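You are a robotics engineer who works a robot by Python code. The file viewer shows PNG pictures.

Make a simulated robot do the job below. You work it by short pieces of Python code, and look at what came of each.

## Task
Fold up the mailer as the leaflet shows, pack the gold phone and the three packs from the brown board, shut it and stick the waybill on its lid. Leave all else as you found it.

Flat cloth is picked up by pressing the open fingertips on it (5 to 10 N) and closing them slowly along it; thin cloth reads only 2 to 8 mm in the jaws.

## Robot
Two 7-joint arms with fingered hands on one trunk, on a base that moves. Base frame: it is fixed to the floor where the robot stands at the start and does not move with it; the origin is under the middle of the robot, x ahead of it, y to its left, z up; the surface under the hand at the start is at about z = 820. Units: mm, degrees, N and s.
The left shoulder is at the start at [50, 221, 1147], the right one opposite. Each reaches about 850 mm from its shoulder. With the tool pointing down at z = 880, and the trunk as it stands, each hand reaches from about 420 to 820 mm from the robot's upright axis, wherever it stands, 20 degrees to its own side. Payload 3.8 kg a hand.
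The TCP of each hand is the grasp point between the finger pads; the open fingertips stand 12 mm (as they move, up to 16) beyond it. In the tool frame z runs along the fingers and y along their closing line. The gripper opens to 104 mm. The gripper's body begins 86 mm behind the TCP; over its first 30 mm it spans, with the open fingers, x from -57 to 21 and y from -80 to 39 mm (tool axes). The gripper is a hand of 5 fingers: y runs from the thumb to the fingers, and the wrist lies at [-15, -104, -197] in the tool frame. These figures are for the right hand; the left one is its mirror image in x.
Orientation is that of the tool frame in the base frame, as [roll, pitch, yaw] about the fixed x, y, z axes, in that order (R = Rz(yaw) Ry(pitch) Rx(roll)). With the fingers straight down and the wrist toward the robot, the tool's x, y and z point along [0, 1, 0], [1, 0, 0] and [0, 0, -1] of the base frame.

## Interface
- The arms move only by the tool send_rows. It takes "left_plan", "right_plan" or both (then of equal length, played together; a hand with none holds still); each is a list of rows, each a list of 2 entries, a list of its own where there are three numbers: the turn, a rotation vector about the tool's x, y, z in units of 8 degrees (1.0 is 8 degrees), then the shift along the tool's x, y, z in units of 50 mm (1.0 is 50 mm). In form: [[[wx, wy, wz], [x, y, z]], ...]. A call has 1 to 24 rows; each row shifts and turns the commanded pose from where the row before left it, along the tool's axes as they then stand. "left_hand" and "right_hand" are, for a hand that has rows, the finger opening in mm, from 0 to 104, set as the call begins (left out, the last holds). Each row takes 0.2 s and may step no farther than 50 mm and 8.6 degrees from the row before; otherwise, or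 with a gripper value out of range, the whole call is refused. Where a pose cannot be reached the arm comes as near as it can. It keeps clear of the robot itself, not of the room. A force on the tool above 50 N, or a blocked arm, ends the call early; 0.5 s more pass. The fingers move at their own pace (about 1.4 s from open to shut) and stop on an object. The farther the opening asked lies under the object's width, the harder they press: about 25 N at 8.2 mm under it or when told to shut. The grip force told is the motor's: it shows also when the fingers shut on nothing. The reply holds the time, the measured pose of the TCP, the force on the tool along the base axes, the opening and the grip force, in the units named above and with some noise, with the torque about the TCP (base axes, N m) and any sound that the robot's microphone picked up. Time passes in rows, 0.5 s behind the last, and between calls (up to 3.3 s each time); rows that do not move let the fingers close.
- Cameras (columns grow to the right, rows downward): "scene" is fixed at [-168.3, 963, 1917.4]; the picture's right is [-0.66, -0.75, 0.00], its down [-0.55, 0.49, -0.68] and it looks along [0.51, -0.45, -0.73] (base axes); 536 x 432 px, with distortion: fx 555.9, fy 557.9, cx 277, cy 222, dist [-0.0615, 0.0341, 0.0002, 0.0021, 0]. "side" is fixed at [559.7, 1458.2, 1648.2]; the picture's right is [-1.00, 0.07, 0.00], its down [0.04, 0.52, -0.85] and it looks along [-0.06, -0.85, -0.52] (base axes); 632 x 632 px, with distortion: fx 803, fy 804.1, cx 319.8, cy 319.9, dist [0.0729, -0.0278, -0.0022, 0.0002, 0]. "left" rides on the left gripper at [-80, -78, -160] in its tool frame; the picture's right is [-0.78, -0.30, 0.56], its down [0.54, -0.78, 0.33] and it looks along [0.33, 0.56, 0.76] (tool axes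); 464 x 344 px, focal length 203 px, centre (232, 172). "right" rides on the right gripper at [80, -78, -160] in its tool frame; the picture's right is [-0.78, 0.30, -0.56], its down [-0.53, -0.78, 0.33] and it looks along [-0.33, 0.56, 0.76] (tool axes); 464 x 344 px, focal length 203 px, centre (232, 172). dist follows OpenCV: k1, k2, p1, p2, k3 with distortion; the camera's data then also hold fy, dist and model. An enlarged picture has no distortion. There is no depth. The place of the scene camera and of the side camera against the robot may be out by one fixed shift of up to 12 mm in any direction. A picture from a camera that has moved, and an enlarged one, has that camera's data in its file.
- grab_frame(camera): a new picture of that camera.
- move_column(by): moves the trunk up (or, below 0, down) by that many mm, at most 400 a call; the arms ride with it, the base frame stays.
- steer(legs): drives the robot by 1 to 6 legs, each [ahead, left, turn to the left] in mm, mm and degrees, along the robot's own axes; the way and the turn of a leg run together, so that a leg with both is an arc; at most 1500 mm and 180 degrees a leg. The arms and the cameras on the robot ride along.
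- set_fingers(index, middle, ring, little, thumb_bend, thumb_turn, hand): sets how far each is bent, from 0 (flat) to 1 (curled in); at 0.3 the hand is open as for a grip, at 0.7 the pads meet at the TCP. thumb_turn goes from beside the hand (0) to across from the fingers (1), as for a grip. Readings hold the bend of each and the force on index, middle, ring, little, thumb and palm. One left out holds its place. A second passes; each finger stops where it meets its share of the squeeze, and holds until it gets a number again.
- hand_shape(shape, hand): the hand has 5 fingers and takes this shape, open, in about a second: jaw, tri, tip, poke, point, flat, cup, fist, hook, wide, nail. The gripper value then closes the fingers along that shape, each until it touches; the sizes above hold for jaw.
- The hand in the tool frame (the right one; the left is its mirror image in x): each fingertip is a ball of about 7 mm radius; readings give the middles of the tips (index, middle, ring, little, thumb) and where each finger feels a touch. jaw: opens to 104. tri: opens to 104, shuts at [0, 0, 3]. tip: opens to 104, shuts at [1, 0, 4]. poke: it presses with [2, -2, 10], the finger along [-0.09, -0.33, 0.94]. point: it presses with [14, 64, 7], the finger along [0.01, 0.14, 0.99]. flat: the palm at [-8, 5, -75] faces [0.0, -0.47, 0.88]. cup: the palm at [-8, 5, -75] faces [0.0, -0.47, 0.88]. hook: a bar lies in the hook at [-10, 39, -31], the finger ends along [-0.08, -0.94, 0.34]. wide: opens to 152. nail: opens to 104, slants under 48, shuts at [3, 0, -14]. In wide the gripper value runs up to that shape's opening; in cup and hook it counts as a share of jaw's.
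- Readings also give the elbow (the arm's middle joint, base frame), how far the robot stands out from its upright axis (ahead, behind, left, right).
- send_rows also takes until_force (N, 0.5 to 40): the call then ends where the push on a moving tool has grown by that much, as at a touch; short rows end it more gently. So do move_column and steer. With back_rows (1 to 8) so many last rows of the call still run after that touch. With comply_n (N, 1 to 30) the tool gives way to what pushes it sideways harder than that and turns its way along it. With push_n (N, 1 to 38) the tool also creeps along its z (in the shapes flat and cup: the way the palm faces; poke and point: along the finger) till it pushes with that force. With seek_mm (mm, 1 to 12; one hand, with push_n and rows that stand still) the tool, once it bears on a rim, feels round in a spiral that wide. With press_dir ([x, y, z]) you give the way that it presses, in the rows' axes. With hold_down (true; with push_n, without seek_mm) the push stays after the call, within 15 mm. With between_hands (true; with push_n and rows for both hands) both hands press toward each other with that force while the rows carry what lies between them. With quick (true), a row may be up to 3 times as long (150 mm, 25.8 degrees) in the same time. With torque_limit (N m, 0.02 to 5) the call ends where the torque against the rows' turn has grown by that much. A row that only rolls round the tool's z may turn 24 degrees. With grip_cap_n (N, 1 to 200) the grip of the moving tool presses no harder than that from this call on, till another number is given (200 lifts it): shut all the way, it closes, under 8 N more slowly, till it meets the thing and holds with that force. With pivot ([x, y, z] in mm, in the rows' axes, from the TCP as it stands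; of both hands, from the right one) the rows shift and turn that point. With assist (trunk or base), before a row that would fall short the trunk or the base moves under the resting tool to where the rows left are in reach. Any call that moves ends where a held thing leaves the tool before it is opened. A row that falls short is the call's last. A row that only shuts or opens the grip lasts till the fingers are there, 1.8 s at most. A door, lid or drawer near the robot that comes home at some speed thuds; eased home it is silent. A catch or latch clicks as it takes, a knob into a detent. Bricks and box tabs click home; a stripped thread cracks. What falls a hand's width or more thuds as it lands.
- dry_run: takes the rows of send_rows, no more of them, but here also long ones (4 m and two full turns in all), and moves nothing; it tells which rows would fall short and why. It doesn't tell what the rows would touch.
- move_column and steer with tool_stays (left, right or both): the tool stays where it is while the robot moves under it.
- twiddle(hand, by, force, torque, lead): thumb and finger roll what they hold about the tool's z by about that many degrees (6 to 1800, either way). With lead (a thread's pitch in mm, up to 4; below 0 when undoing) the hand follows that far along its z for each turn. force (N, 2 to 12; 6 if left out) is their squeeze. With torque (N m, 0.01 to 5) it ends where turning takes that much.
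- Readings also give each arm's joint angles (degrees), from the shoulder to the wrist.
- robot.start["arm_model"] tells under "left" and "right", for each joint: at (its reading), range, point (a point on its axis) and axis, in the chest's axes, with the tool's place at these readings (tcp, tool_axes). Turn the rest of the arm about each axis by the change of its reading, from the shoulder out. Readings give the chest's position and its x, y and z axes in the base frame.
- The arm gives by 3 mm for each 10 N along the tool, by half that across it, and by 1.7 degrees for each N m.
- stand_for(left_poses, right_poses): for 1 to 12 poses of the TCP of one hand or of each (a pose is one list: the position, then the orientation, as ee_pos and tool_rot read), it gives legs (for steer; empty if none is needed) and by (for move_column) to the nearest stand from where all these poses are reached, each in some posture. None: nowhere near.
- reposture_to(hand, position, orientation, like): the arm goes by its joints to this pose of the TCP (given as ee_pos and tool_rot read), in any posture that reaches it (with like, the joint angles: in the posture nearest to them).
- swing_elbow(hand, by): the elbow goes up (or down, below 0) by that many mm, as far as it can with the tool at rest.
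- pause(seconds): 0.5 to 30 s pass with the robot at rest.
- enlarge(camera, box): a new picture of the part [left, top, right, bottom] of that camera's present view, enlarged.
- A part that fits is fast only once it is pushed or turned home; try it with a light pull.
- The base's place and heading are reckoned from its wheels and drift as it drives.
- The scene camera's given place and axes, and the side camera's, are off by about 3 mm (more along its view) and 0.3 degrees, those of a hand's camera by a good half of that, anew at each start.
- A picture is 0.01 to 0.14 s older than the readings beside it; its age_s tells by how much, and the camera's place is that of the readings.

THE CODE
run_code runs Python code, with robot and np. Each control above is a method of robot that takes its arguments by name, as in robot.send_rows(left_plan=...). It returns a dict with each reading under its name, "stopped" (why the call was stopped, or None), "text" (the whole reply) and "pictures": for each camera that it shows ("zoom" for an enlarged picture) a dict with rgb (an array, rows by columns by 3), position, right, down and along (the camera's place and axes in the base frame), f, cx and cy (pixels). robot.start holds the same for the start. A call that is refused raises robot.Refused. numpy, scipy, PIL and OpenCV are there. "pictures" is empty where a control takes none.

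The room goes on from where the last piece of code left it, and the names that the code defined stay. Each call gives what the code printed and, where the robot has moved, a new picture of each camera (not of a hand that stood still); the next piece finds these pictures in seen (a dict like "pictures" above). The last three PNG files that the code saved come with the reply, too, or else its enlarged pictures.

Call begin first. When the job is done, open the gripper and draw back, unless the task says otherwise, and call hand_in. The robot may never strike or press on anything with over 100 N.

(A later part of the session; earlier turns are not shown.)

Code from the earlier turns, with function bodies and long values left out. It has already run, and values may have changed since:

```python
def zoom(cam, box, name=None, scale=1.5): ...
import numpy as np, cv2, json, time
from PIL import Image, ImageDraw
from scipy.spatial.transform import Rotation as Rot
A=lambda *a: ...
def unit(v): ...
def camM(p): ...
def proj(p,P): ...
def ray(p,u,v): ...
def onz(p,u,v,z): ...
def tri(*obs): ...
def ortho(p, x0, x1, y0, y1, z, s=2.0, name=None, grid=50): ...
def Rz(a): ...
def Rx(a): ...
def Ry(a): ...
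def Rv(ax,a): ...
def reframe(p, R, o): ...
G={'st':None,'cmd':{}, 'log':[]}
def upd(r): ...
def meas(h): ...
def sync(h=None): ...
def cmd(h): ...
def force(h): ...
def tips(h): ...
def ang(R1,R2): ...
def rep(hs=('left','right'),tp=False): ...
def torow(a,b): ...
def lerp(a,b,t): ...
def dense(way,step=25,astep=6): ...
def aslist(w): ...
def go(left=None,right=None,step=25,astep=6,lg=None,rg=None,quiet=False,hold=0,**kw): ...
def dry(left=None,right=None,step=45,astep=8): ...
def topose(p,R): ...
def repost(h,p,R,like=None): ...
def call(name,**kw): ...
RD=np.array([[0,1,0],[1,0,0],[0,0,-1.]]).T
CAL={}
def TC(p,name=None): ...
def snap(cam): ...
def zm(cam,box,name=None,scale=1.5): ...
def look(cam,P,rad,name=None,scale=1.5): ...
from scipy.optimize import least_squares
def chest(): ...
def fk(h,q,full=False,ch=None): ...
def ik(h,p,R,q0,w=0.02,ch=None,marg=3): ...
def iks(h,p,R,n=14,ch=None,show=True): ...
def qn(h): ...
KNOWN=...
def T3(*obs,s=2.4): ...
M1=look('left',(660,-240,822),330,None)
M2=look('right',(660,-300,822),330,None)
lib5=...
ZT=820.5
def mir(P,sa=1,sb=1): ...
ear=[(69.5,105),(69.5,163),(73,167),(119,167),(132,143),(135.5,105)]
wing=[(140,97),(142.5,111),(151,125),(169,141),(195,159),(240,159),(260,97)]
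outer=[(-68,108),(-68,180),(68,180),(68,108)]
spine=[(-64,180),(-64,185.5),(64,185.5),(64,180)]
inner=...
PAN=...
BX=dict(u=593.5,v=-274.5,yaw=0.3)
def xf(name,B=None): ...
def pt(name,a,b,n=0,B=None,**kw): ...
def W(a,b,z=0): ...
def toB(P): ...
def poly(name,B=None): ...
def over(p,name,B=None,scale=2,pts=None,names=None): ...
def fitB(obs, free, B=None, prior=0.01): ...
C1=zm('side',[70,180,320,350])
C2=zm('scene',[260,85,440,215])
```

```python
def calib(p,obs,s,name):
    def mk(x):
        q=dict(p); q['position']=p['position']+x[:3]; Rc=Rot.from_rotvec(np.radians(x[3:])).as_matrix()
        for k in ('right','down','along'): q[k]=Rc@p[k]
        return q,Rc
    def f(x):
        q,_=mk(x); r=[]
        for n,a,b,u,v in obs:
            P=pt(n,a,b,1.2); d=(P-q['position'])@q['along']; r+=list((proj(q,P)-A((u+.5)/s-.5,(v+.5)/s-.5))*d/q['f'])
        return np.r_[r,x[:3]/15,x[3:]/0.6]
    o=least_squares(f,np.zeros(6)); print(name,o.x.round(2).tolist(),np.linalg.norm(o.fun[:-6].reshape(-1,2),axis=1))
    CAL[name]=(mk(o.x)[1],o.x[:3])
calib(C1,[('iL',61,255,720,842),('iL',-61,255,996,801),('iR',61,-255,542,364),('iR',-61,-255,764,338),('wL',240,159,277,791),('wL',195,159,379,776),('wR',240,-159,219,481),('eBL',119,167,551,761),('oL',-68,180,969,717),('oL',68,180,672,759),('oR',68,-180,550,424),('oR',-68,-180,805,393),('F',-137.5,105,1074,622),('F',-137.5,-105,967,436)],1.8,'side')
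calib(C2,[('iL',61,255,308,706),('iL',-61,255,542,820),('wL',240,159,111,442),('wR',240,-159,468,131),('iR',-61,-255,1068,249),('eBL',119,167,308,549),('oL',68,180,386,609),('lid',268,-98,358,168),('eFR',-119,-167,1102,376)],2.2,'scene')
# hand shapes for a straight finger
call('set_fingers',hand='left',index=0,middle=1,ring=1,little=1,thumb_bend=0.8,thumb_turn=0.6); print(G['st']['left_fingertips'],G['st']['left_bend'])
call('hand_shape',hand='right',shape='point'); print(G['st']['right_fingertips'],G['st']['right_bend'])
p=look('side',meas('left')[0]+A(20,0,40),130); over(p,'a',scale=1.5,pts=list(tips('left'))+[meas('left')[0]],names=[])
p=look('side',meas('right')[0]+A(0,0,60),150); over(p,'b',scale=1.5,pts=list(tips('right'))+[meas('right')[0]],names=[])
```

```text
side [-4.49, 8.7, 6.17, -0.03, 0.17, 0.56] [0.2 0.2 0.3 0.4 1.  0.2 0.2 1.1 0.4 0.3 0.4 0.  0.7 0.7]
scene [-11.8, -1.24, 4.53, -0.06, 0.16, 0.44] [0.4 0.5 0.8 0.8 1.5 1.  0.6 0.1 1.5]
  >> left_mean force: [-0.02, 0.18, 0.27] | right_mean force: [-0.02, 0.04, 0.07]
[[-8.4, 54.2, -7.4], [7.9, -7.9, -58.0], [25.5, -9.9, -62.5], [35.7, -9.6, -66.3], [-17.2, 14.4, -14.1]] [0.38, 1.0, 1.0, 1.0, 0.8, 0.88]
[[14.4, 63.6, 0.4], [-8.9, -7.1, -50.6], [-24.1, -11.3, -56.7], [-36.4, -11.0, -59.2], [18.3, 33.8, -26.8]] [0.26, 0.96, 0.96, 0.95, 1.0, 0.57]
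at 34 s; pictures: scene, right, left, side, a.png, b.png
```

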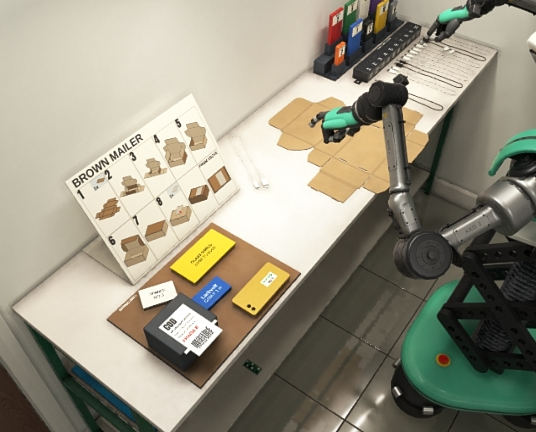

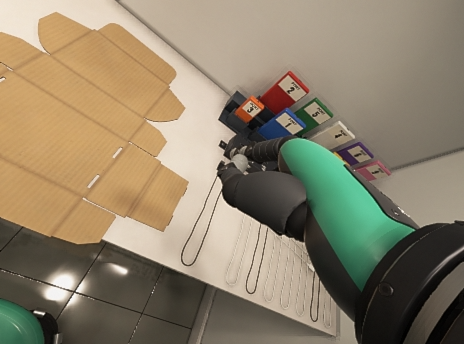

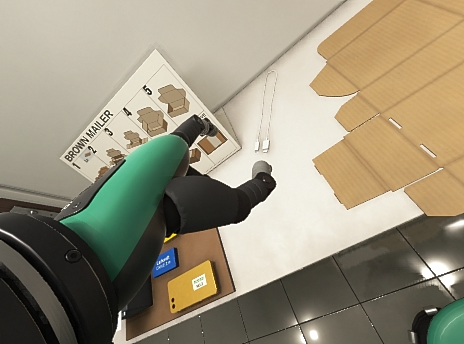

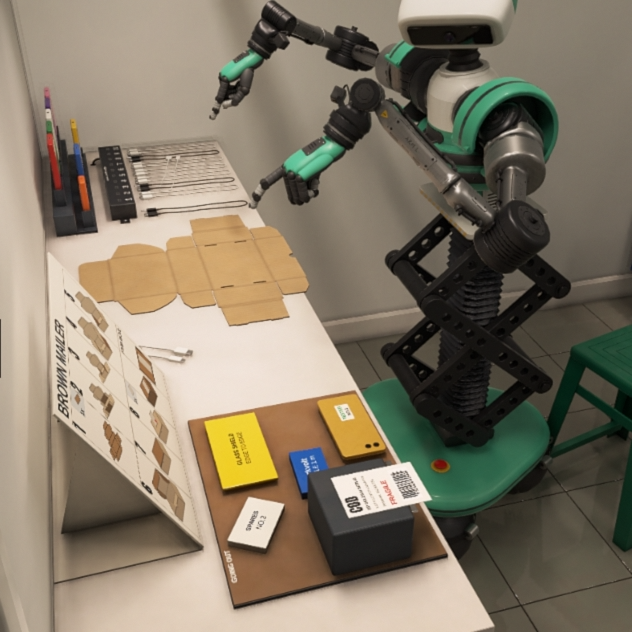

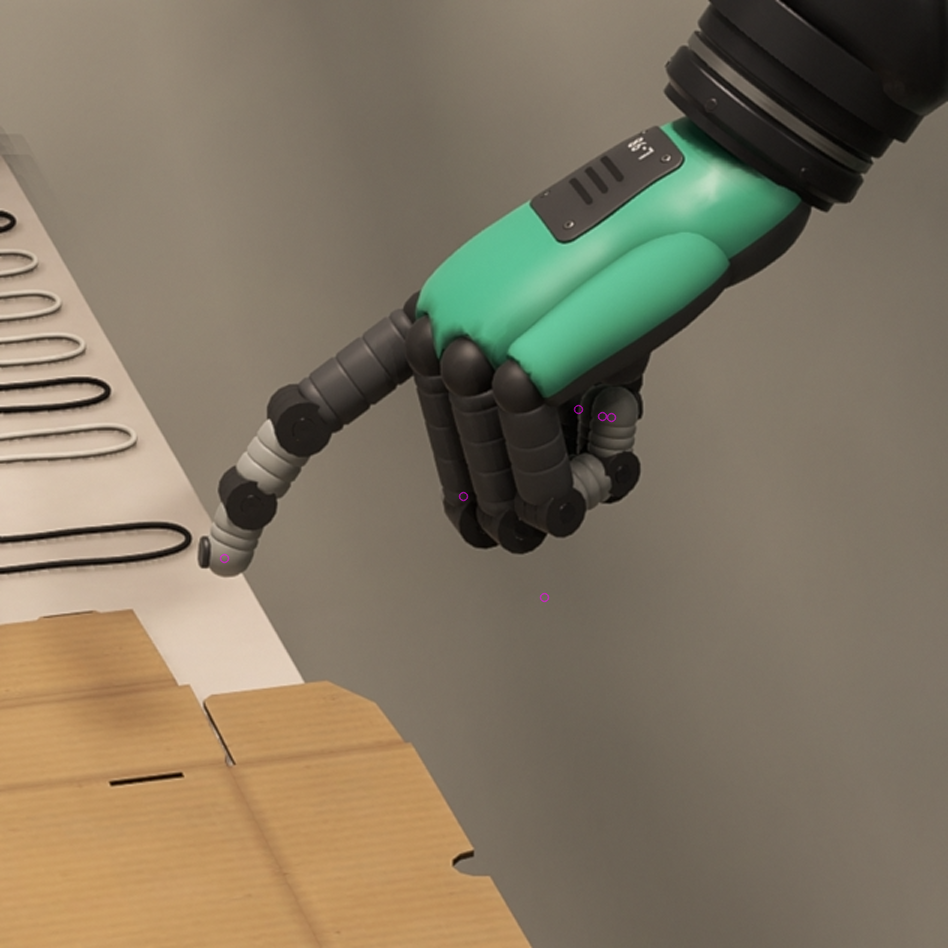

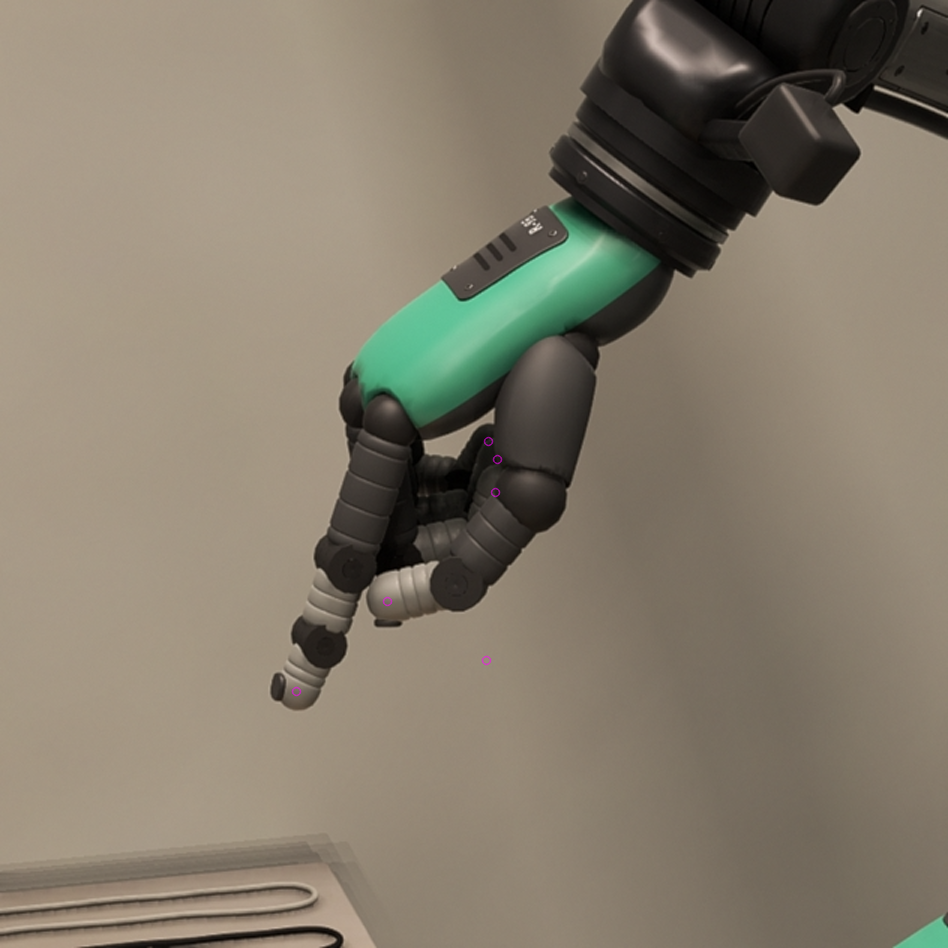

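```python
KNOWN|={'left_mean force','right_mean force'}
call('hand_shape',hand='left',shape='point')
call('set_fingers',hand='left',index=0); call('pause',seconds=1.0); print(G['st']['left_fingertips'],G['st']['left_bend'])
call('hand_shape',hand='right',shape='flat'); call('pause',seconds=1.0); print(G['st']['right_fingertips'],G['st']['right_bend'])
def sideview(h,name,x=0,cam='side'):
    p0,R0=meas(h); p=look(cam,p0+R0@A(0,20,-70),170)
    # rectify on the tool plane x=const : picture up = -z, left = +y
    Rf=np.array([-R0[:,2],R0[:,1],np.cross(-R0[:,2],R0[:,1])]).T
    q=reframe(p,Rf,p0+R0[:,0]*x); ortho(q,-30,230,-150,140,0,3.5,name,grid=20)
sideview('left','a',-14); sideview('right','b',14)
```

```text
[[-11.0, 94.4, -21.8], [8.9, -7.3, -57.0], [24.7, -10.0, -62.2], [36.7, -11.1, -65.7], [-18.7, 31.4, -27.8]] [0.0, 1.0, 1.0, 1.0, 0.99, 0.86]
[[11.2, 94.5, -22.0], [-10.8, 106.0, -19.6], [-32.1, 97.0, -23.9], [-55.7, 76.4, -36.2], [40.8, 56.4, -47.1]] [0.01, 0.0, 0.0, 0.0, 0.7, 0.0]
at 40 s; pictures: scene, left, side, a.png, b.png
```

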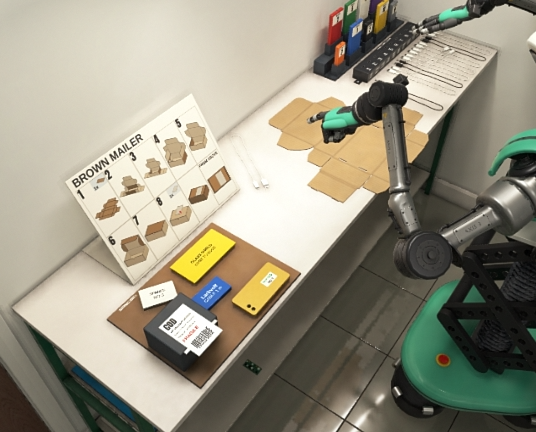

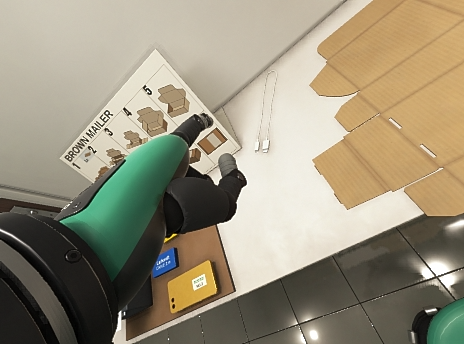

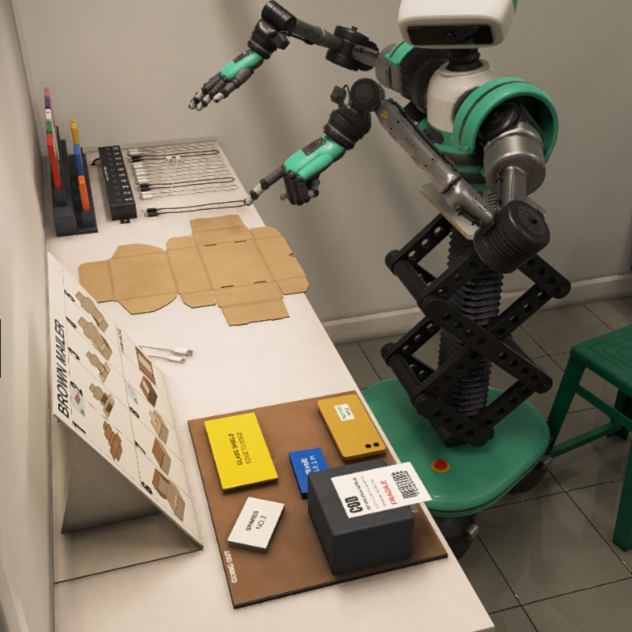

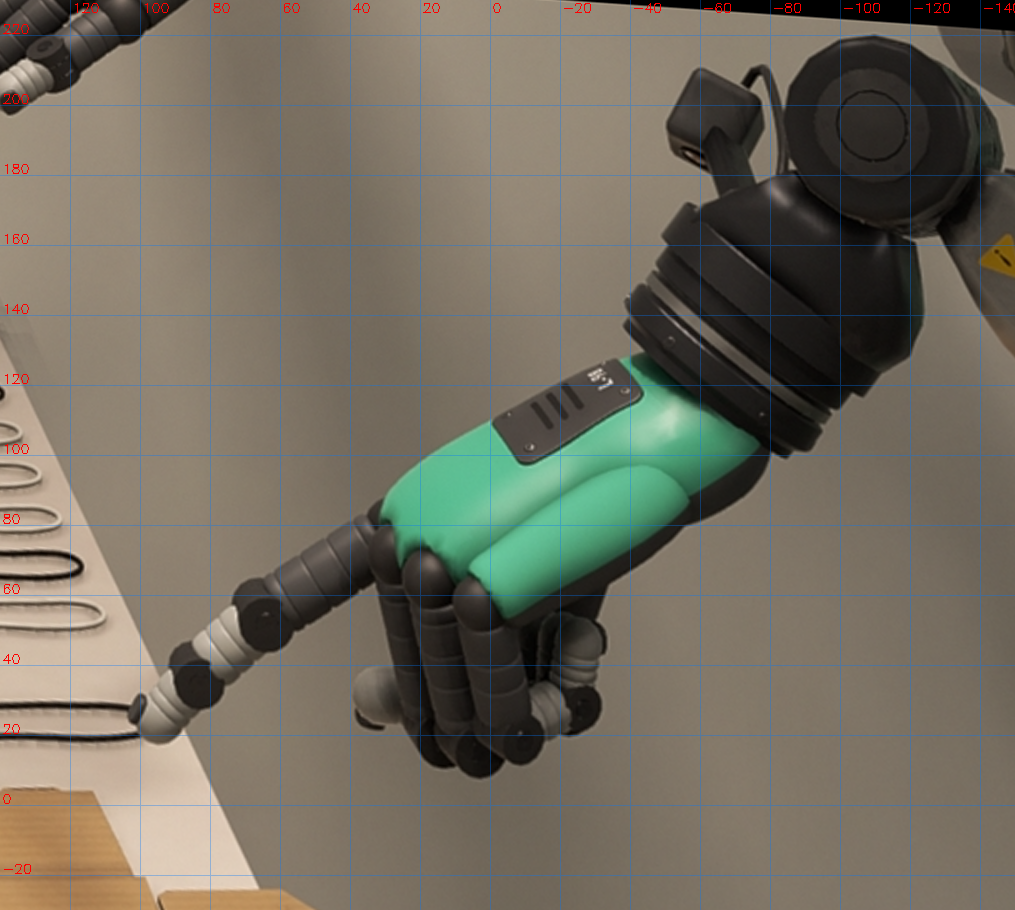

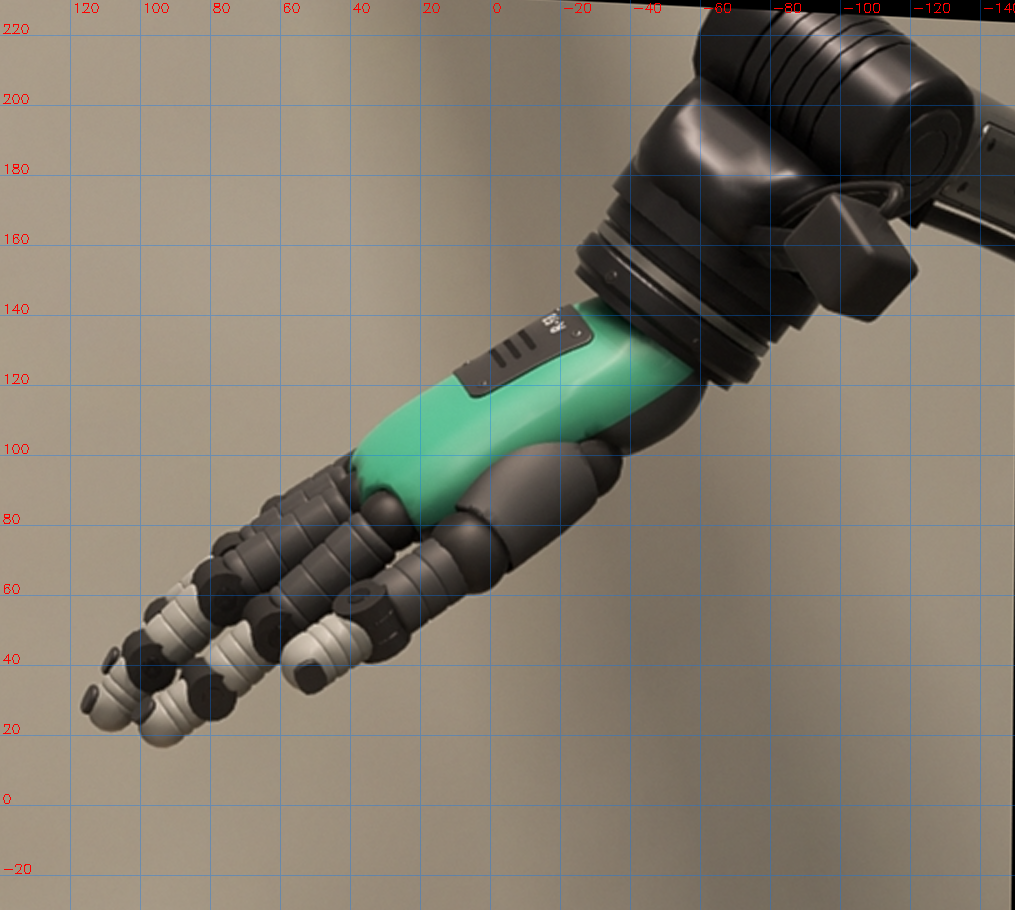

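```python
lib6=r'''
SG={'right':1,'left':-1}
def mx(h,P): P=np.array(P,float); P[...,0]*=SG[h]; return P
STICK=A(11.1,94.4,-21.9)
FD=A(0,np.cos(np.radians(39)),np.sin(np.radians(39)))
def ori(yaw,dip=39,roll=0):
    # stick finger points along yaw (0 = ahead, + = left), dip below the level; roll about the finger
    return Rz(yaw)@Ry(dip-39)@RD@Rv(FD,roll)
def at(h,P,R,tip=None):
    t=mx(h,STICK if tip is None else tip); return (np.array(P,float)-R@t,R)
TIPS={'stick':[[11.1,94.4,-21.9],[-8.9,-7.3,-57],[-24.7,-10,-62.2],[-36.7,-11.1,-65.7],[18.7,31.4,-27.8]],
 'flat':[[11.2,94.5,-22],[-10.8,106,-19.6],[-32.1,97,-23.9],[-55.7,76.4,-36.2],[40.8,56.4,-47.1]],
 'point':[[14.4,63.6,0.4],[-8.9,-7.1,-50.6],[-24.1,-11.3,-56.7],[-36.4,-11,-59.2],[18.3,33.8,-26.8]],
 'jaw':[[6,59,3],[-11,59,4],[-28,60,0],[-43,57,-19],[0,-60,2]]}
MCP=np.array([[8,27,-77],[-11,31,-77],[-28,25,-76],[-45,14,-76.]]); LEN=np.array([[44,25,19],[46,28,21],[44,26,20],[37,22,18.]])
def handpts(T):
    T=np.array(T,float); S=[]
    def seg(a,b,r0,r1,tag):
        n=max(2,int(np.linalg.norm(b-a)/5)+1)
        for t in np.linspace(0,1,n): S.append([*(a+(b-a)*t),r0+(r1-r0)*t,tag])
    for i in range(4):
        m=MCP[i]; d=T[i]-m; D=np.hypot(d[1],d[2]); l=LEN[i]
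        ths=np.radians(np.arange(0,120,1.)); e=l[0]+l[1]*np.exp(1j*ths)+l[2]*np.exp(1.85j*ths); k=np.argmin(abs(abs(e)-D)); th=ths[k]
        a0=np.arctan2(d[2],d[1])-np.angle(e[k]); z1=l[0]*np.exp(1j*a0); z2=z1+l[1]*np.exp(1j*(a0+th))
        P1=m+A(d[0]*.5,z1.real,z1.imag); P2=m+A(d[0]*.8,z2.real,z2.imag)
        seg(m,P1,9,8.5,i); seg(P1,P2,8.5,7.5,i); seg(P2,T[i],7.5,7,i)
    b=A(6,-28,-95); t=T[4]; d=t-b; D=np.linalg.norm(d); out=unit(np.cross(np.cross(d,A(.5,-1,.3)),d)); bul=np.sqrt(max(0,(100**2-D**2)))*0.38
    P1=b+d*.4+out*bul*.8; P2=b+d*.78+out*bul*.8
    seg(b,P1,13,11,4); seg(P1,P2,10,9,4); seg(P2,t,9,7.5,4)
    for m in MCP: seg(m+A(0,-8,-6),A(-15+(m[0]+15)*.6,-42,-118),12,16,5)
    seg(A(-15,-62,-140),A(-15,-104,-197),37,40,6); S.append([85,-85,-170,25,7])
    return np.array(S)
def handw(h,pose=None,shape=None):
    p,R=pose or meas(h); T=TIPS[shape] if isinstance(shape,str) else (mx(h,G['st'][h+'_fingertips']) if shape is None else shape)
    S=handpts(T); S[:,:3]=p+mx(h,S[:,:3])@R.T; return S
TAG=['idx','mid','ring','lit','thumb','palm','wrist','cam']
def pdist(S,name,B=None):
    R,t=xf(name,B); Q=(S[:,:3]-t)@R; P=np.array(PAN[name][3],float); a=P; b=np.roll(P,-1,0); e=b-a
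    w=Q[:,None,:2]-a[None]; tt=np.clip((w*e).sum(-1)/(e*e).sum(-1),0,1); d2=np.linalg.norm(w-tt[...,None]*e,axis=-1).min(1)
    cr=((a[None,:,1]>Q[:,None,1])!=(b[None,:,1]>Q[:,None,1]))&(Q[:,None,0]<a[None,:,0]+(Q[:,None,1]-a[None,:,1])*e[None,:,0]/np.where(e[None,:,1]==0,1e-9,e[None,:,1]))
    d2[cr.sum(1)%2==1]=0
    return np.hypot(d2,Q[:,2])-S[:,3]-1.2
def clear(h,pose=None,shape=None,B=None,lim=8,pr=True):
    S=handw(h,pose,shape); out={}
    for k in PAN:
        d=pdist(S,k,B); i=d.argmin()
        if d[i]<lim: out[k]=(round(float(d[i]),1),TAG[int(S[i,4])])
    d=np.hypot(np.maximum(0,480-S[:,0]),np.maximum(0,S[:,2]-ZT))-S[:,3]; i=d.argmin()
    if d[i]<lim: out['table']=(round(float(d[i]),1),TAG[int(S[i,4])])
    if pr: print(out)
    return out
def hh(pl=None,pr=None,sl=None,sr=None):
    a=handw('left',pl,sl); b=handw('right',pr,sr); d=np.linalg.norm(a[:,None,:3]-b[None,:,:3],axis=-1)-a[:,None,3]-b[None,:,3]
    i,j=np.unravel_index(d.argmin(),d.shape); return round(float(d[i,j]),1),TAG[int(a[i,4])],TAG[int(b[j,4])]
def stick(h):
    call('hand_shape',hand=h,shape='point'); call('set_fingers',hand=h,index=0)
def tipw(h,i=0): return tips(h)[i]
'''
open('lib6.py','w').write(lib6); exec(lib6)
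p=look('side',meas('left')[0]+A(0,0,60),170); over(p,'a',scale=1.3,pts=list(handw('left')[::2,:3]),names=[])
RH=ori(70,55); PH=at('right',W(10,-30,10),RH)
print(dry(right=[at('right',W(10,-30,120),RH),PH])); clear('right',PH,'stick',dict(BX,F=125),lim=30)
RL=ori(-35,39)
print(dry(left=[at('left',A(440,-200,950),RL),at('left',A(440,-200,800),RL),at('left',A(468,-234,808),RL),at('left',W(-40,40,55),RL)]))
print(hh(at('left',W(-40,40,55),RL),PH,'stick','stick'))
```

```text
right hand would fall short: row 1, 2 (row 1: joint 7 at its end (1 is at the shoulder); short by 90.0 mm and 34.0 degrees; another posture of the arm reaches the last pose; with assist the robot looks for a place from which the rows are in reach)
right fingertips at the last pose, as now bent (base frame): [[655.0, -169.0, 830.0], [679.0, -160.0, 826.0], [698.0, -171.0, 832.0], [719.0, -190.0, 850.0], [623.0, -194.0, 866.0]]
{'base': (1.0, 'idx'), 'F': (-10.4, 'thumb'), 'eFR': (-9.7, 'thumb'), 'oR': (29.7, 'mid'), 'table': (3.0, 'idx')}
left hand would fall short: row 1, 2, 3 (row 1: joint 4 at its end (1 is at the shoulder); short by 128.0 mm and 16.0 degrees; another posture of the arm reaches the last pose; with assist the robot looks for a place from which the rows are in reach)
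left fingertips at the last pose, as now bent (base frame): [[590.0, -112.0, 878.0], [504.0, -53.0, 911.0], [507.0, -37.0, 916.0], [511.0, -26.0, 920.0], [528.0, -94.0, 882.0]]
(80.2, 'idx', 'idx')
at 40 s; pictures: scene, side, a.png
```

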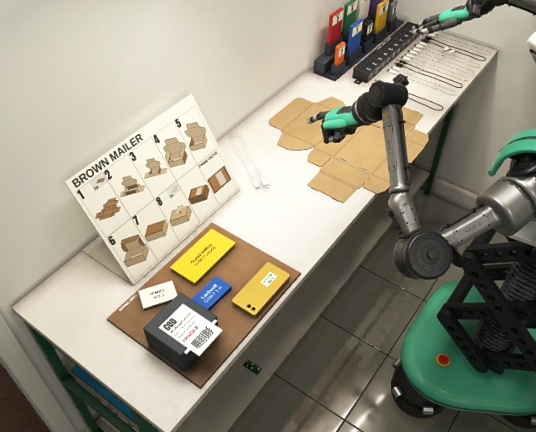

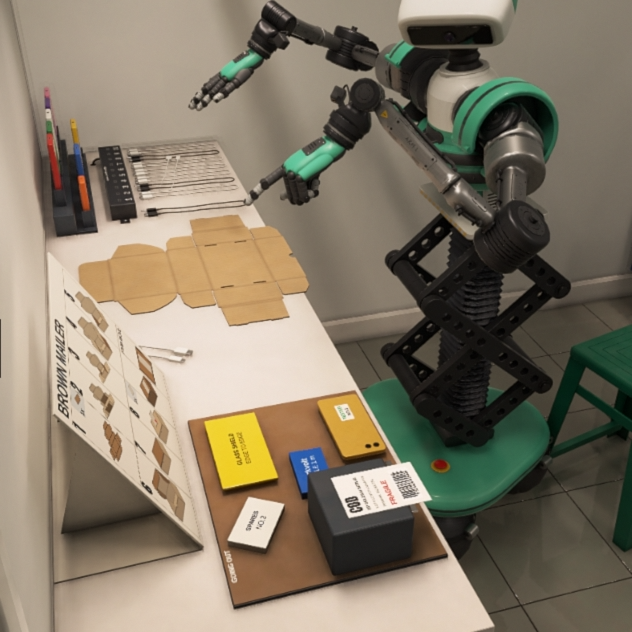

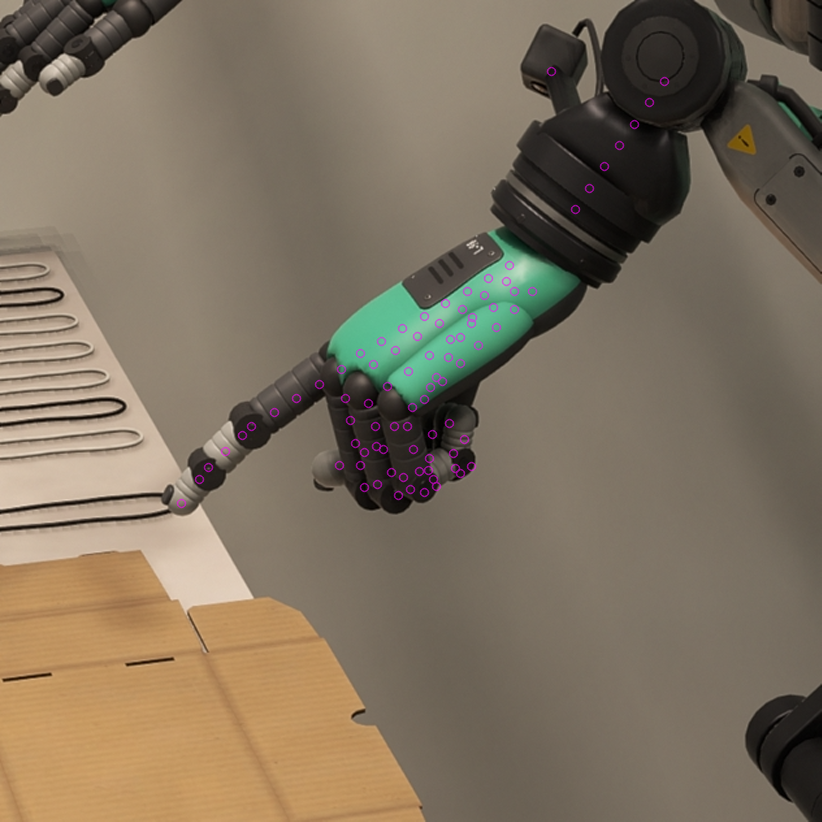

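```python
r=call('move_column',by=110); sync(); print(chest(), r['trunk travel left (down, up)'])
print('L low'); iks('left',*at('left',A(462,-234,805),RL),n=10)
print('L over'); iks('left',*at('left',W(-40,40,55),RL),n=10)
print('R hold'); iks('right',*at('right',W(20,-30,10),ori(85,55)),n=10)
print('L far'); iks('left',*at('left',W(200,120,10),ori(-70,45)),n=10)
```

```text
(array([  29.3, -238.8, 1263.4]), array([[ 1., -0.,  0.],
       [ 0.,  1.,  0.],
       [-0., -0.,  1.]])) [-335.0, 121.0]
L low
  marg 29 [  0.  34. -41. 115.  15. -53.  15.] elbow [  81.  132. 1010.]
  marg 29 [  8.  41. -50. 115.  15. -51.  24.] elbow [ 109.  155. 1028.]
  marg 5 [-21. -18.  -5. 115.   6. -64. -44.] elbow [ -15. -111.  996.]
L over
  marg 34 [ 20.  33. -43. 110.  29. -62.  13.] elbow [ 167.  127. 1027.]
  marg 34 [ 19.  32. -41. 110.  28. -63.  11.] elbow [ 161.  120. 1020.]
  marg 19 [  54.   47.  -83.  110. -145.   48. -140.] elbow [ 243.  176. 1128.]
  marg 19 [  47.   46.  -75.  110. -145.   51. -145.] elbow [ 230.  173. 1109.]
  marg 12 [  27.   39.  -52.  110. -149.   59. -160.] elbow [ 187.  147. 1050.]
  marg 3 [ -1. -20.  -2. 110.   3. -77. -40.] elbow [  83. -118.  987.]
  marg 3 [   5.   11.  -21.  110. -161.   72.  169.] elbow [111.  27. 975.]
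  marg 3 [   5.   11.  -21.  110. -161.   72.  169.] elbow [111.  27. 975.]
R hold
  marg 43 [  60.   20.  -60.   45. -103.   72.  110.] elbow [ 317. -536. 1124.]
  marg 39 [  79.   22. -108.   45.  -61.   57.  108.] elbow [ 342. -543. 1189.]
  marg 35 [ 53.  14. -36.  45.  55. -80. -73.] elbow [ 306. -511. 1096.]
  marg 33 [ 51.  12. -31.  45.  50. -82. -75.] elbow [ 305. -504. 1092.]
  marg 16 [ 49.  -7.  13.  45.   7. -90. -89.] elbow [ 299. -432. 1081.]
  marg 5 [  55.  -18.   44.   45.  -23.  -88. -101.] elbow [ 308. -388. 1106.]
  marg 3 [ 54. -17.  40.  45. 161.  89.  81.] elbow [ 306. -393. 1102.]
L far
at 42 s; pictures: scene, right, left, side
```

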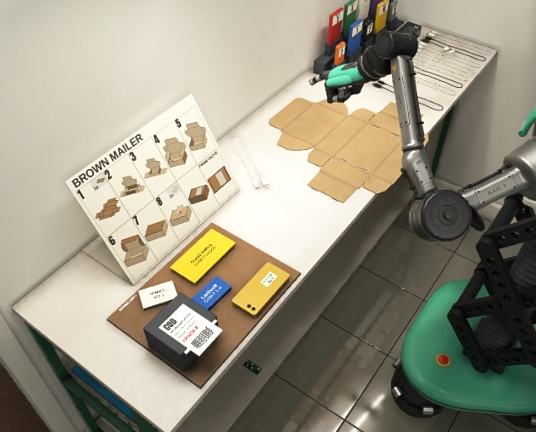

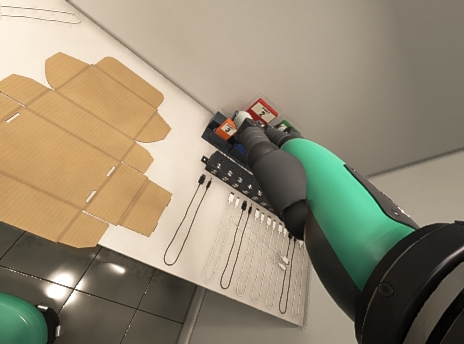

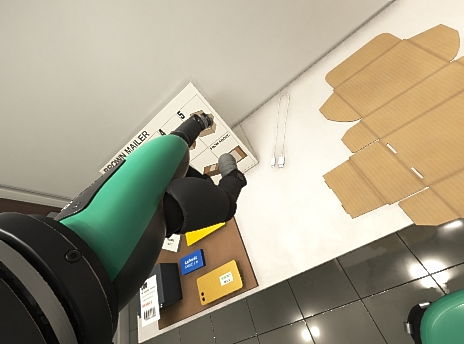

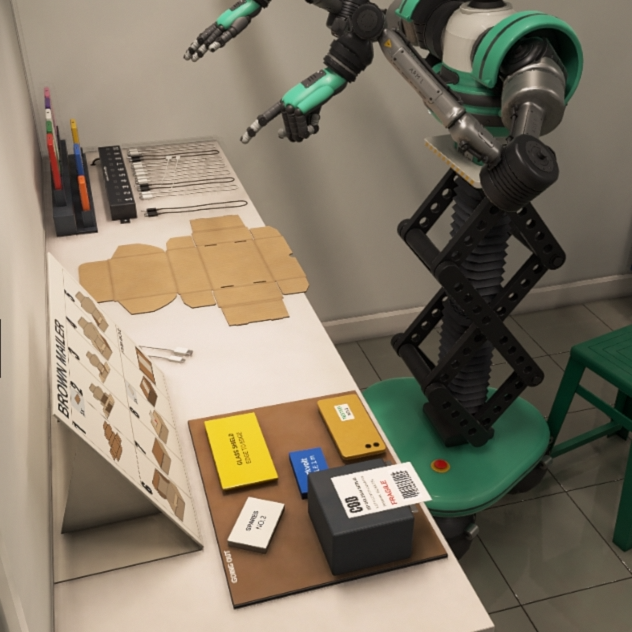

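```python
stick('right')
RH=ori(75,55); PH=at('right',W(32,-20,10),RH); clear('right',PH,'stick',dict(BX,F=120),lim=30)
repost('right',*at('right',W(32,-20,120),RH),like=[51,25,-35,60,50,-82,-70])
go(right=at('right',W(32,-20,20),RH)); print(toB(tipw('right')))
go(right=at('right',W(32,-20,0),RH),step=3,until_force=3); print(toB(tipw('right')))
```

```text
{'base': (1.0, 'idx'), 'F': (22.0, 'thumb'), 'B': (28.0, 'idx'), 'eFR': (23.5, 'thumb'), 'table': (3.0, 'idx')}
right p [ 612.5 -391.9  944.6] err [0. 0. 0.] 0.0deg F [-0.8 -0.   0. ] gap 53.6 gf 0.0 ff [0.1, 0.0, 0.1, 0.0, 0.1, 0.0]
   tips [[627.5, -289.6, 943.3], [623.3, -385.5, 1001.4], [639.1, -391.9, 1006.7], [648.1, -394.5, 1009.9], [604.8, -351.6, 961.1]]
   q [53.1, 18.2, -32.1, 65.6, 53.8, -92.0, -52.2] elbow [ 304.5 -535.1 1103.3]
right p [ 610.6 -389.9  847.2] err [-0.6  0.7  1.7] 0.1deg F [-0.4 -0.4  0.3] gap 53.6 gf 0.0 ff [0.1, 0.1, 0.1, 0.0, 0.1, 0.0]
[ 32.1 -13.3  25.4]
  >> right_touch: [[12.8, 103.8, -25.9], -, -, -, -]
right p [ 610.1 -390.5  826.8] err [-1.2  0.2  1.3] 0.3deg F [ 0.3 -0.1  0. ] gap 57.2 gf 0.1 ff [0.5, 0.0, 0.0, 0.0, 0.0, 0.0]
[32.  -9.1  9.6]
at 52 s; pictures: scene, right, side
```

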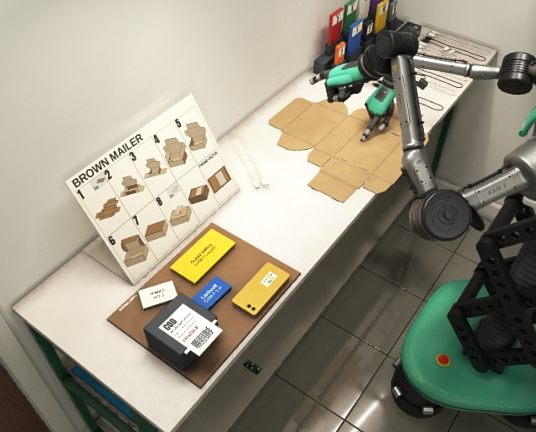

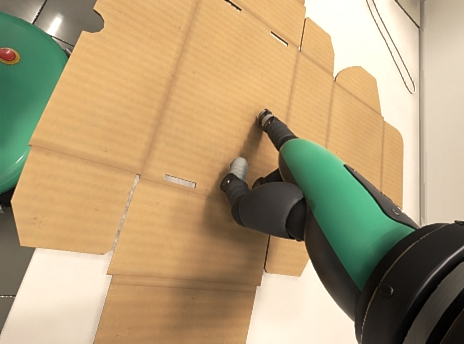

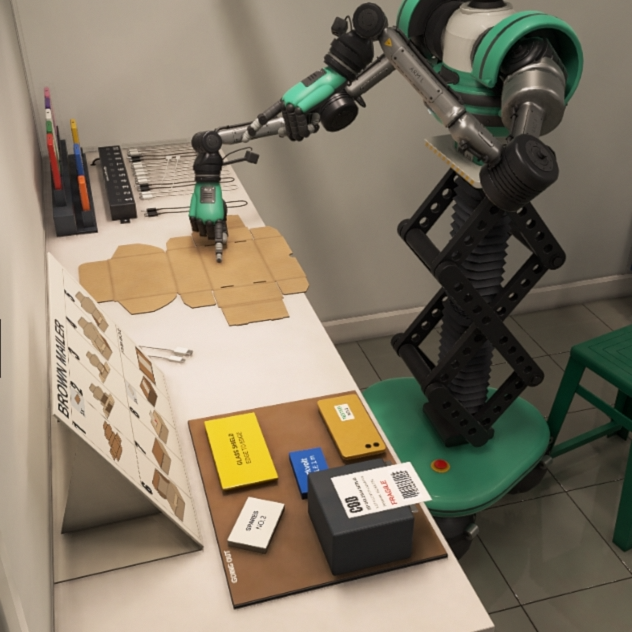

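```python
print(G['st']['right_fingertips'],G['st']['right_bend'])
for z in (-3,-6,-9,-12):
    go(right=at('right',W(32,-20,z),RH),step=3,quiet=True,hold=2); print(z,toB(tipw('right')),G['st']['right_fingertips'][0],force('right'),G['st']['right_finger forces'])
```

```text
[[12.8, 102.5, -32.3], [-8.8, -6.9, -57.1], [-25.7, -10.4, -61.6], [-35.1, -11.4, -64.7], [17.9, 30.9, -26.0]] [0.0, 1.0, 0.99, 0.99, 0.99, 0.87]
  >> right_touch: [[10.7, 100.8, -24.4], -, -, -, -]
-3 [33.6 -9.3  7.3] [11.3, 99.6, -28.9] [0.3 2.2 6. ] [5.4, 0.1, 0.1, 0.1, 0.1, 0.1]
  >> right_touch: [[11.3, 97.9, -22.2], -, -, -, -]
-6 [ 34.5 -10.2   6.4] [11.2, 97.3, -26.3] [-0.3  2.  10.7] [10.2, 0.0, 0.0, 0.0, 0.1, 0.0]
  >> right_touch: [[12.4, 98.9, -23.1], -, -, -, -]
-9 [ 32.4 -10.2   6.8] [13.1, 97.9, -26.9] [ 1.8  1.6 11.6] [12.3, 0.0, 0.0, 0.1, 0.0, 0.0]
  >> right_touch: [[11.3, 100.7, -25.3], -, -, -, -]
-12 [33.1 -9.9  6.1] [11.2, 100.6, -29.0] [-1.9 -3.4 14.2] [14.1, 0.1, 0.1, 0.1, 0.0, 0.0]
at 57 s; pictures: scene, right, side
```

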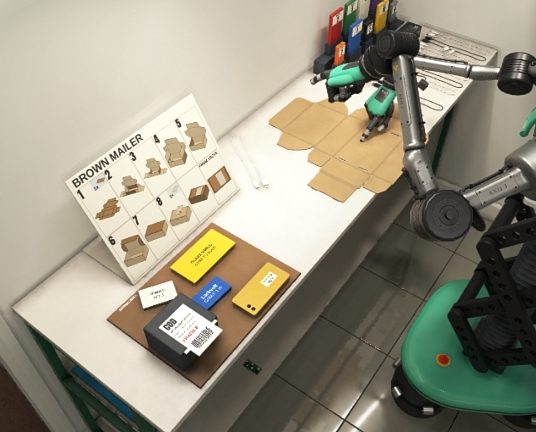

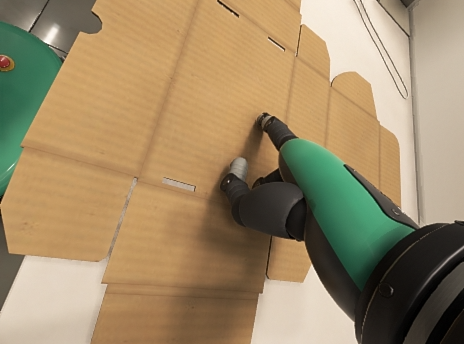

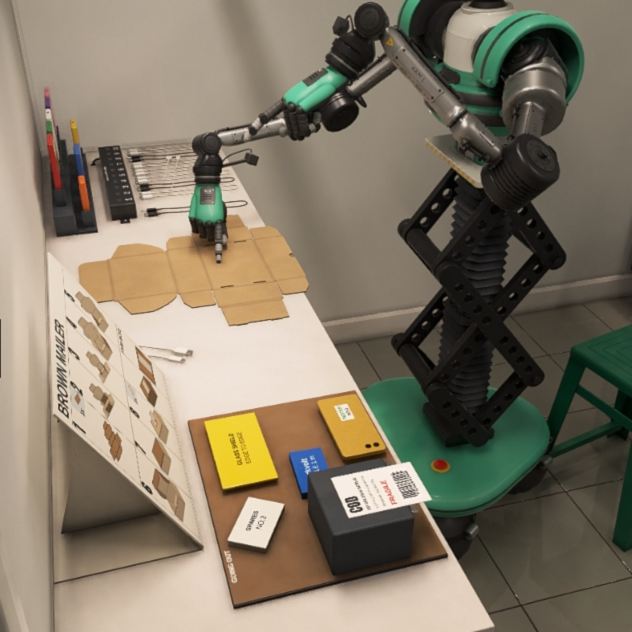

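```python
go(right=at('right',W(32,-20,-7),RH),step=3,quiet=True)
RL=ori(-35,36)
w=[at('left',A(520,-120,1000),RL),at('left',A(436,-205,880),RL),at('left',A(436,-205,796),RL),at('left',A(468,-228,796),RL)]
print(dry(left=w))
for x in w: clear('left',x,'stick',lim=20)
```

```text
>> right_touch: [[13.2, 97.7, -22.0], -, -, -, -]
every row is in reach
left fingertips at the last pose, as now bent (base frame): [[510.0, -123.0, 799.0], [421.0, -64.0, 826.0], [424.0, -48.0, 831.0], [428.0, -36.0, 835.0], [447.0, -105.0, 799.0]]
{}
{}
{}
{'F': (-3.3, 'idx'), 'table': (5.0, 'idx')}
at 58 s; pictures: scene, right, side
```

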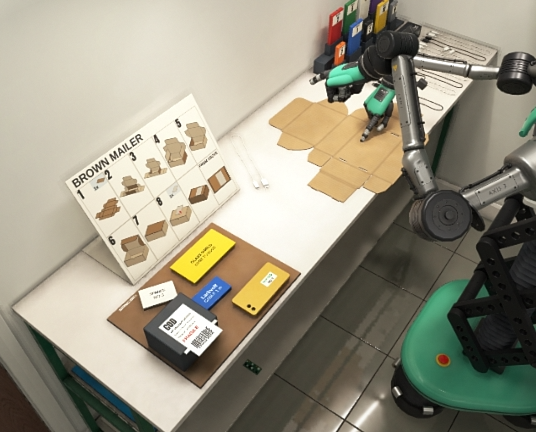

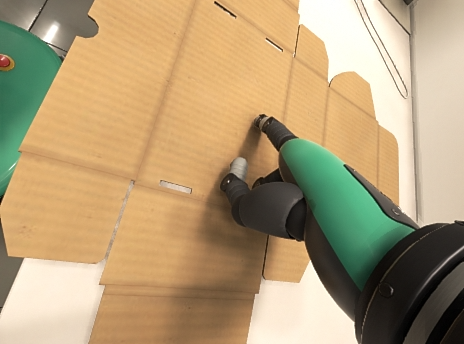

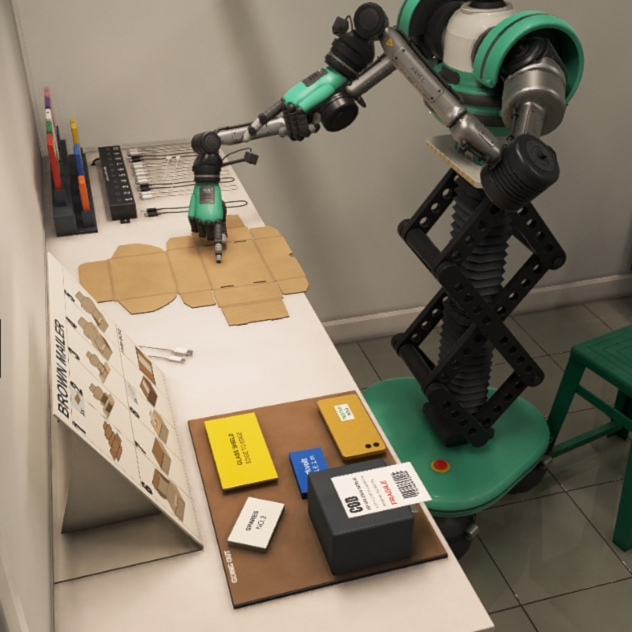

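```python
go(left=w[:2],step=35)
go(left=[at('left',A(436,-205,792),RL)],step=15); print(tipw('left'))
go(left=[at('left',A(464,-228,790),RL)],step=6); print(tipw('left')); rep('right')
p=look('side',A(480,-230,830),110); over(p,'a',scale=1.4,pts=[tipw('left')])
```

```text
>> right_touch: [[11.4, 99.3, -22.4], -, -, -, -]
left p [ 368.4 -143.2  854.5] err [ 2.3 -0.7  1.3] 0.7deg F [-0.4 -0.3  0.4] gap 50.2 gf 0.1 ff [0.0, 0.0, 0.0, 0.0, 0.0, 0.0]
  >> right_touch: [[11.5, 99.3, -22.4], -, -, -, -]
left p [ 367.8 -141.5  766.4] err [1.7 1.  1.2] 0.4deg F [ 0.5 -0.3 -0.1] gap 50.2 gf 0.0 ff [0.1, 0.0, 0.1, 0.1, 0.0, 0.1]
[ 438.3 -205.3  795.4]
  >> right_touch: [[12.0, 100.5, -24.3], -, -, -, -]
left p [ 396.9 -163.8  762.6] err [ 2.8  1.7 -0.6] 0.6deg F [0.2 0.4 0.2] gap 50.2 gf 0.1 ff [0.0, 0.0, 0.0, 0.1, 0.1, 0.0]
[ 467.5 -227.5  791.8]
right p [ 612.2 -385.9  824.7] err [1.  4.8 6.2] 1.8deg F [0.1 3.9 8.7] gap 54.1 gf 4.0 ff [8.8, 0.1, 0.1, 0.0, 0.0, 0.0]
at 65 s; pictures: scene, left, side, a.png
```

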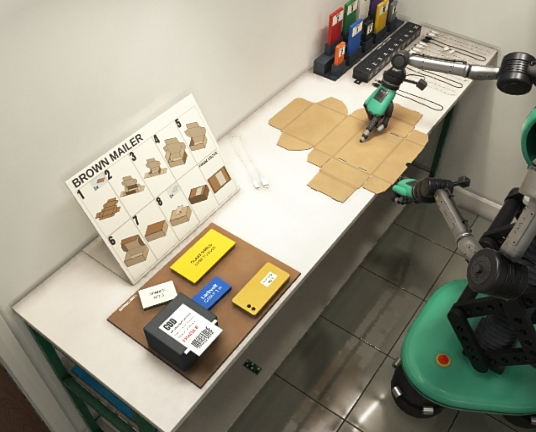

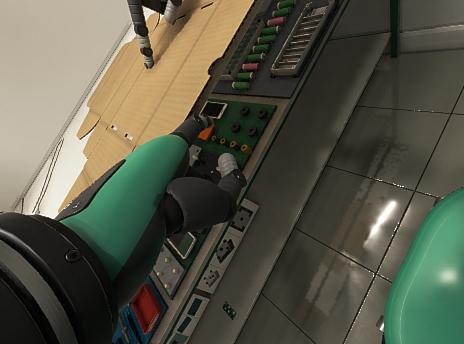

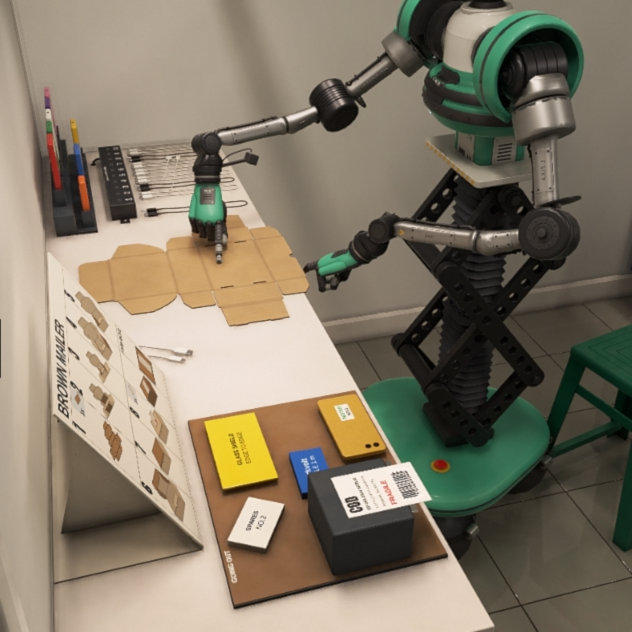

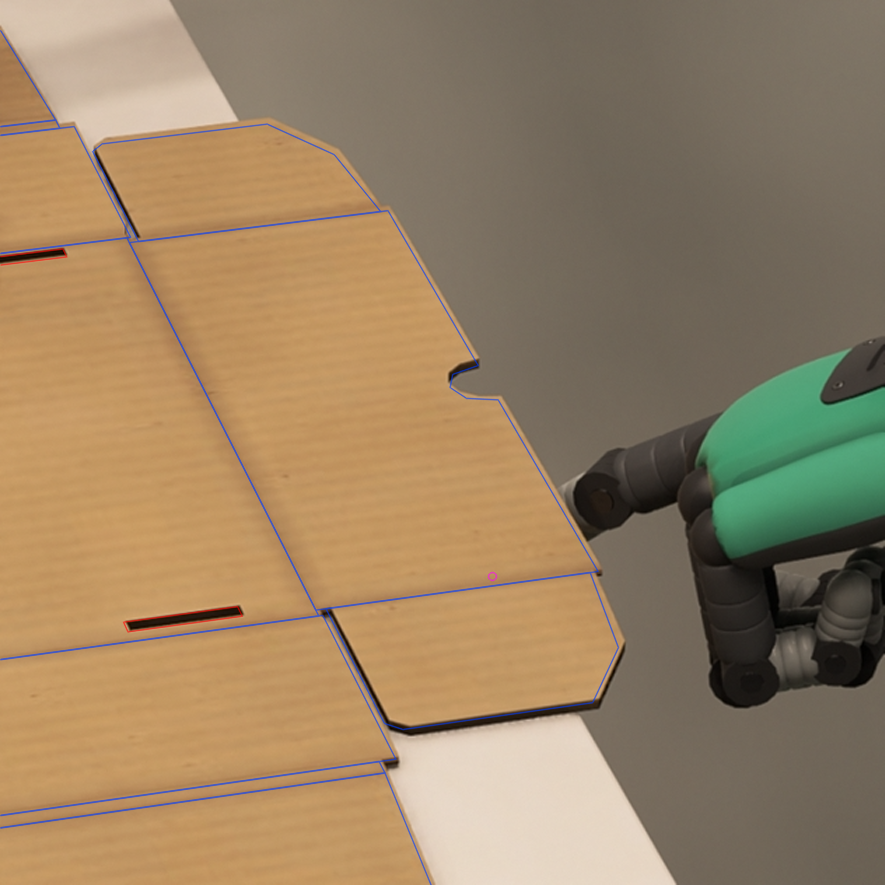

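```python
KNOWN|={'left_touch','right_touch'}
def fw(th,r=54,b=45): return at('left',pt('F',-67-r,b,-8.3,F=th),RL)
go(left=[at('left',A(464,-228,815),RL)],step=5,hold=3); print(G['st'].get('left_mean force'))
go(left=[at('left',A(466,-228,832),RL)]+[fw(t) for t in (30,40,50,60)],step=6,hold=3); print(G['st'].get('left_mean force')); rep('right')
p=look('side',W(-60,0,30),130); over(p,'a',dict(BX,F=60),scale=1.4,pts=[tipw('left')])
```

```text
left p [ 395.5 -165.5  786.6] err [ 1.4  0.  -1.6] 0.5deg F [-2.   0.8 -1.6] gap 54.9 gf 1.4 ff [3.0, 0.1, 0.0, 0.1, 0.0, 0.0]
[-1.56, -0.52, -1.65]
left p [ 424.6 -168.   836.5] err [ 2.4 -0.5 -0.6] 0.5deg F [-3.7 -1.6 -1.5] gap 49.2 gf 2.0 ff [4.0, 0.1, 0.0, 0.0, 0.1, 0.1]
[-2.49, -0.06, -2.79]
right p [ 614.1 -386.2  826.9] err [2.8 4.5 8.4] 2.7deg F [ 4.4  2.  11.2] gap 57.8 gf 5.6 ff [11.9, 0.0, 0.0, 0.0, 0.0, 0.1]
at 71 s; pictures: scene, right, left, side, a.png
```

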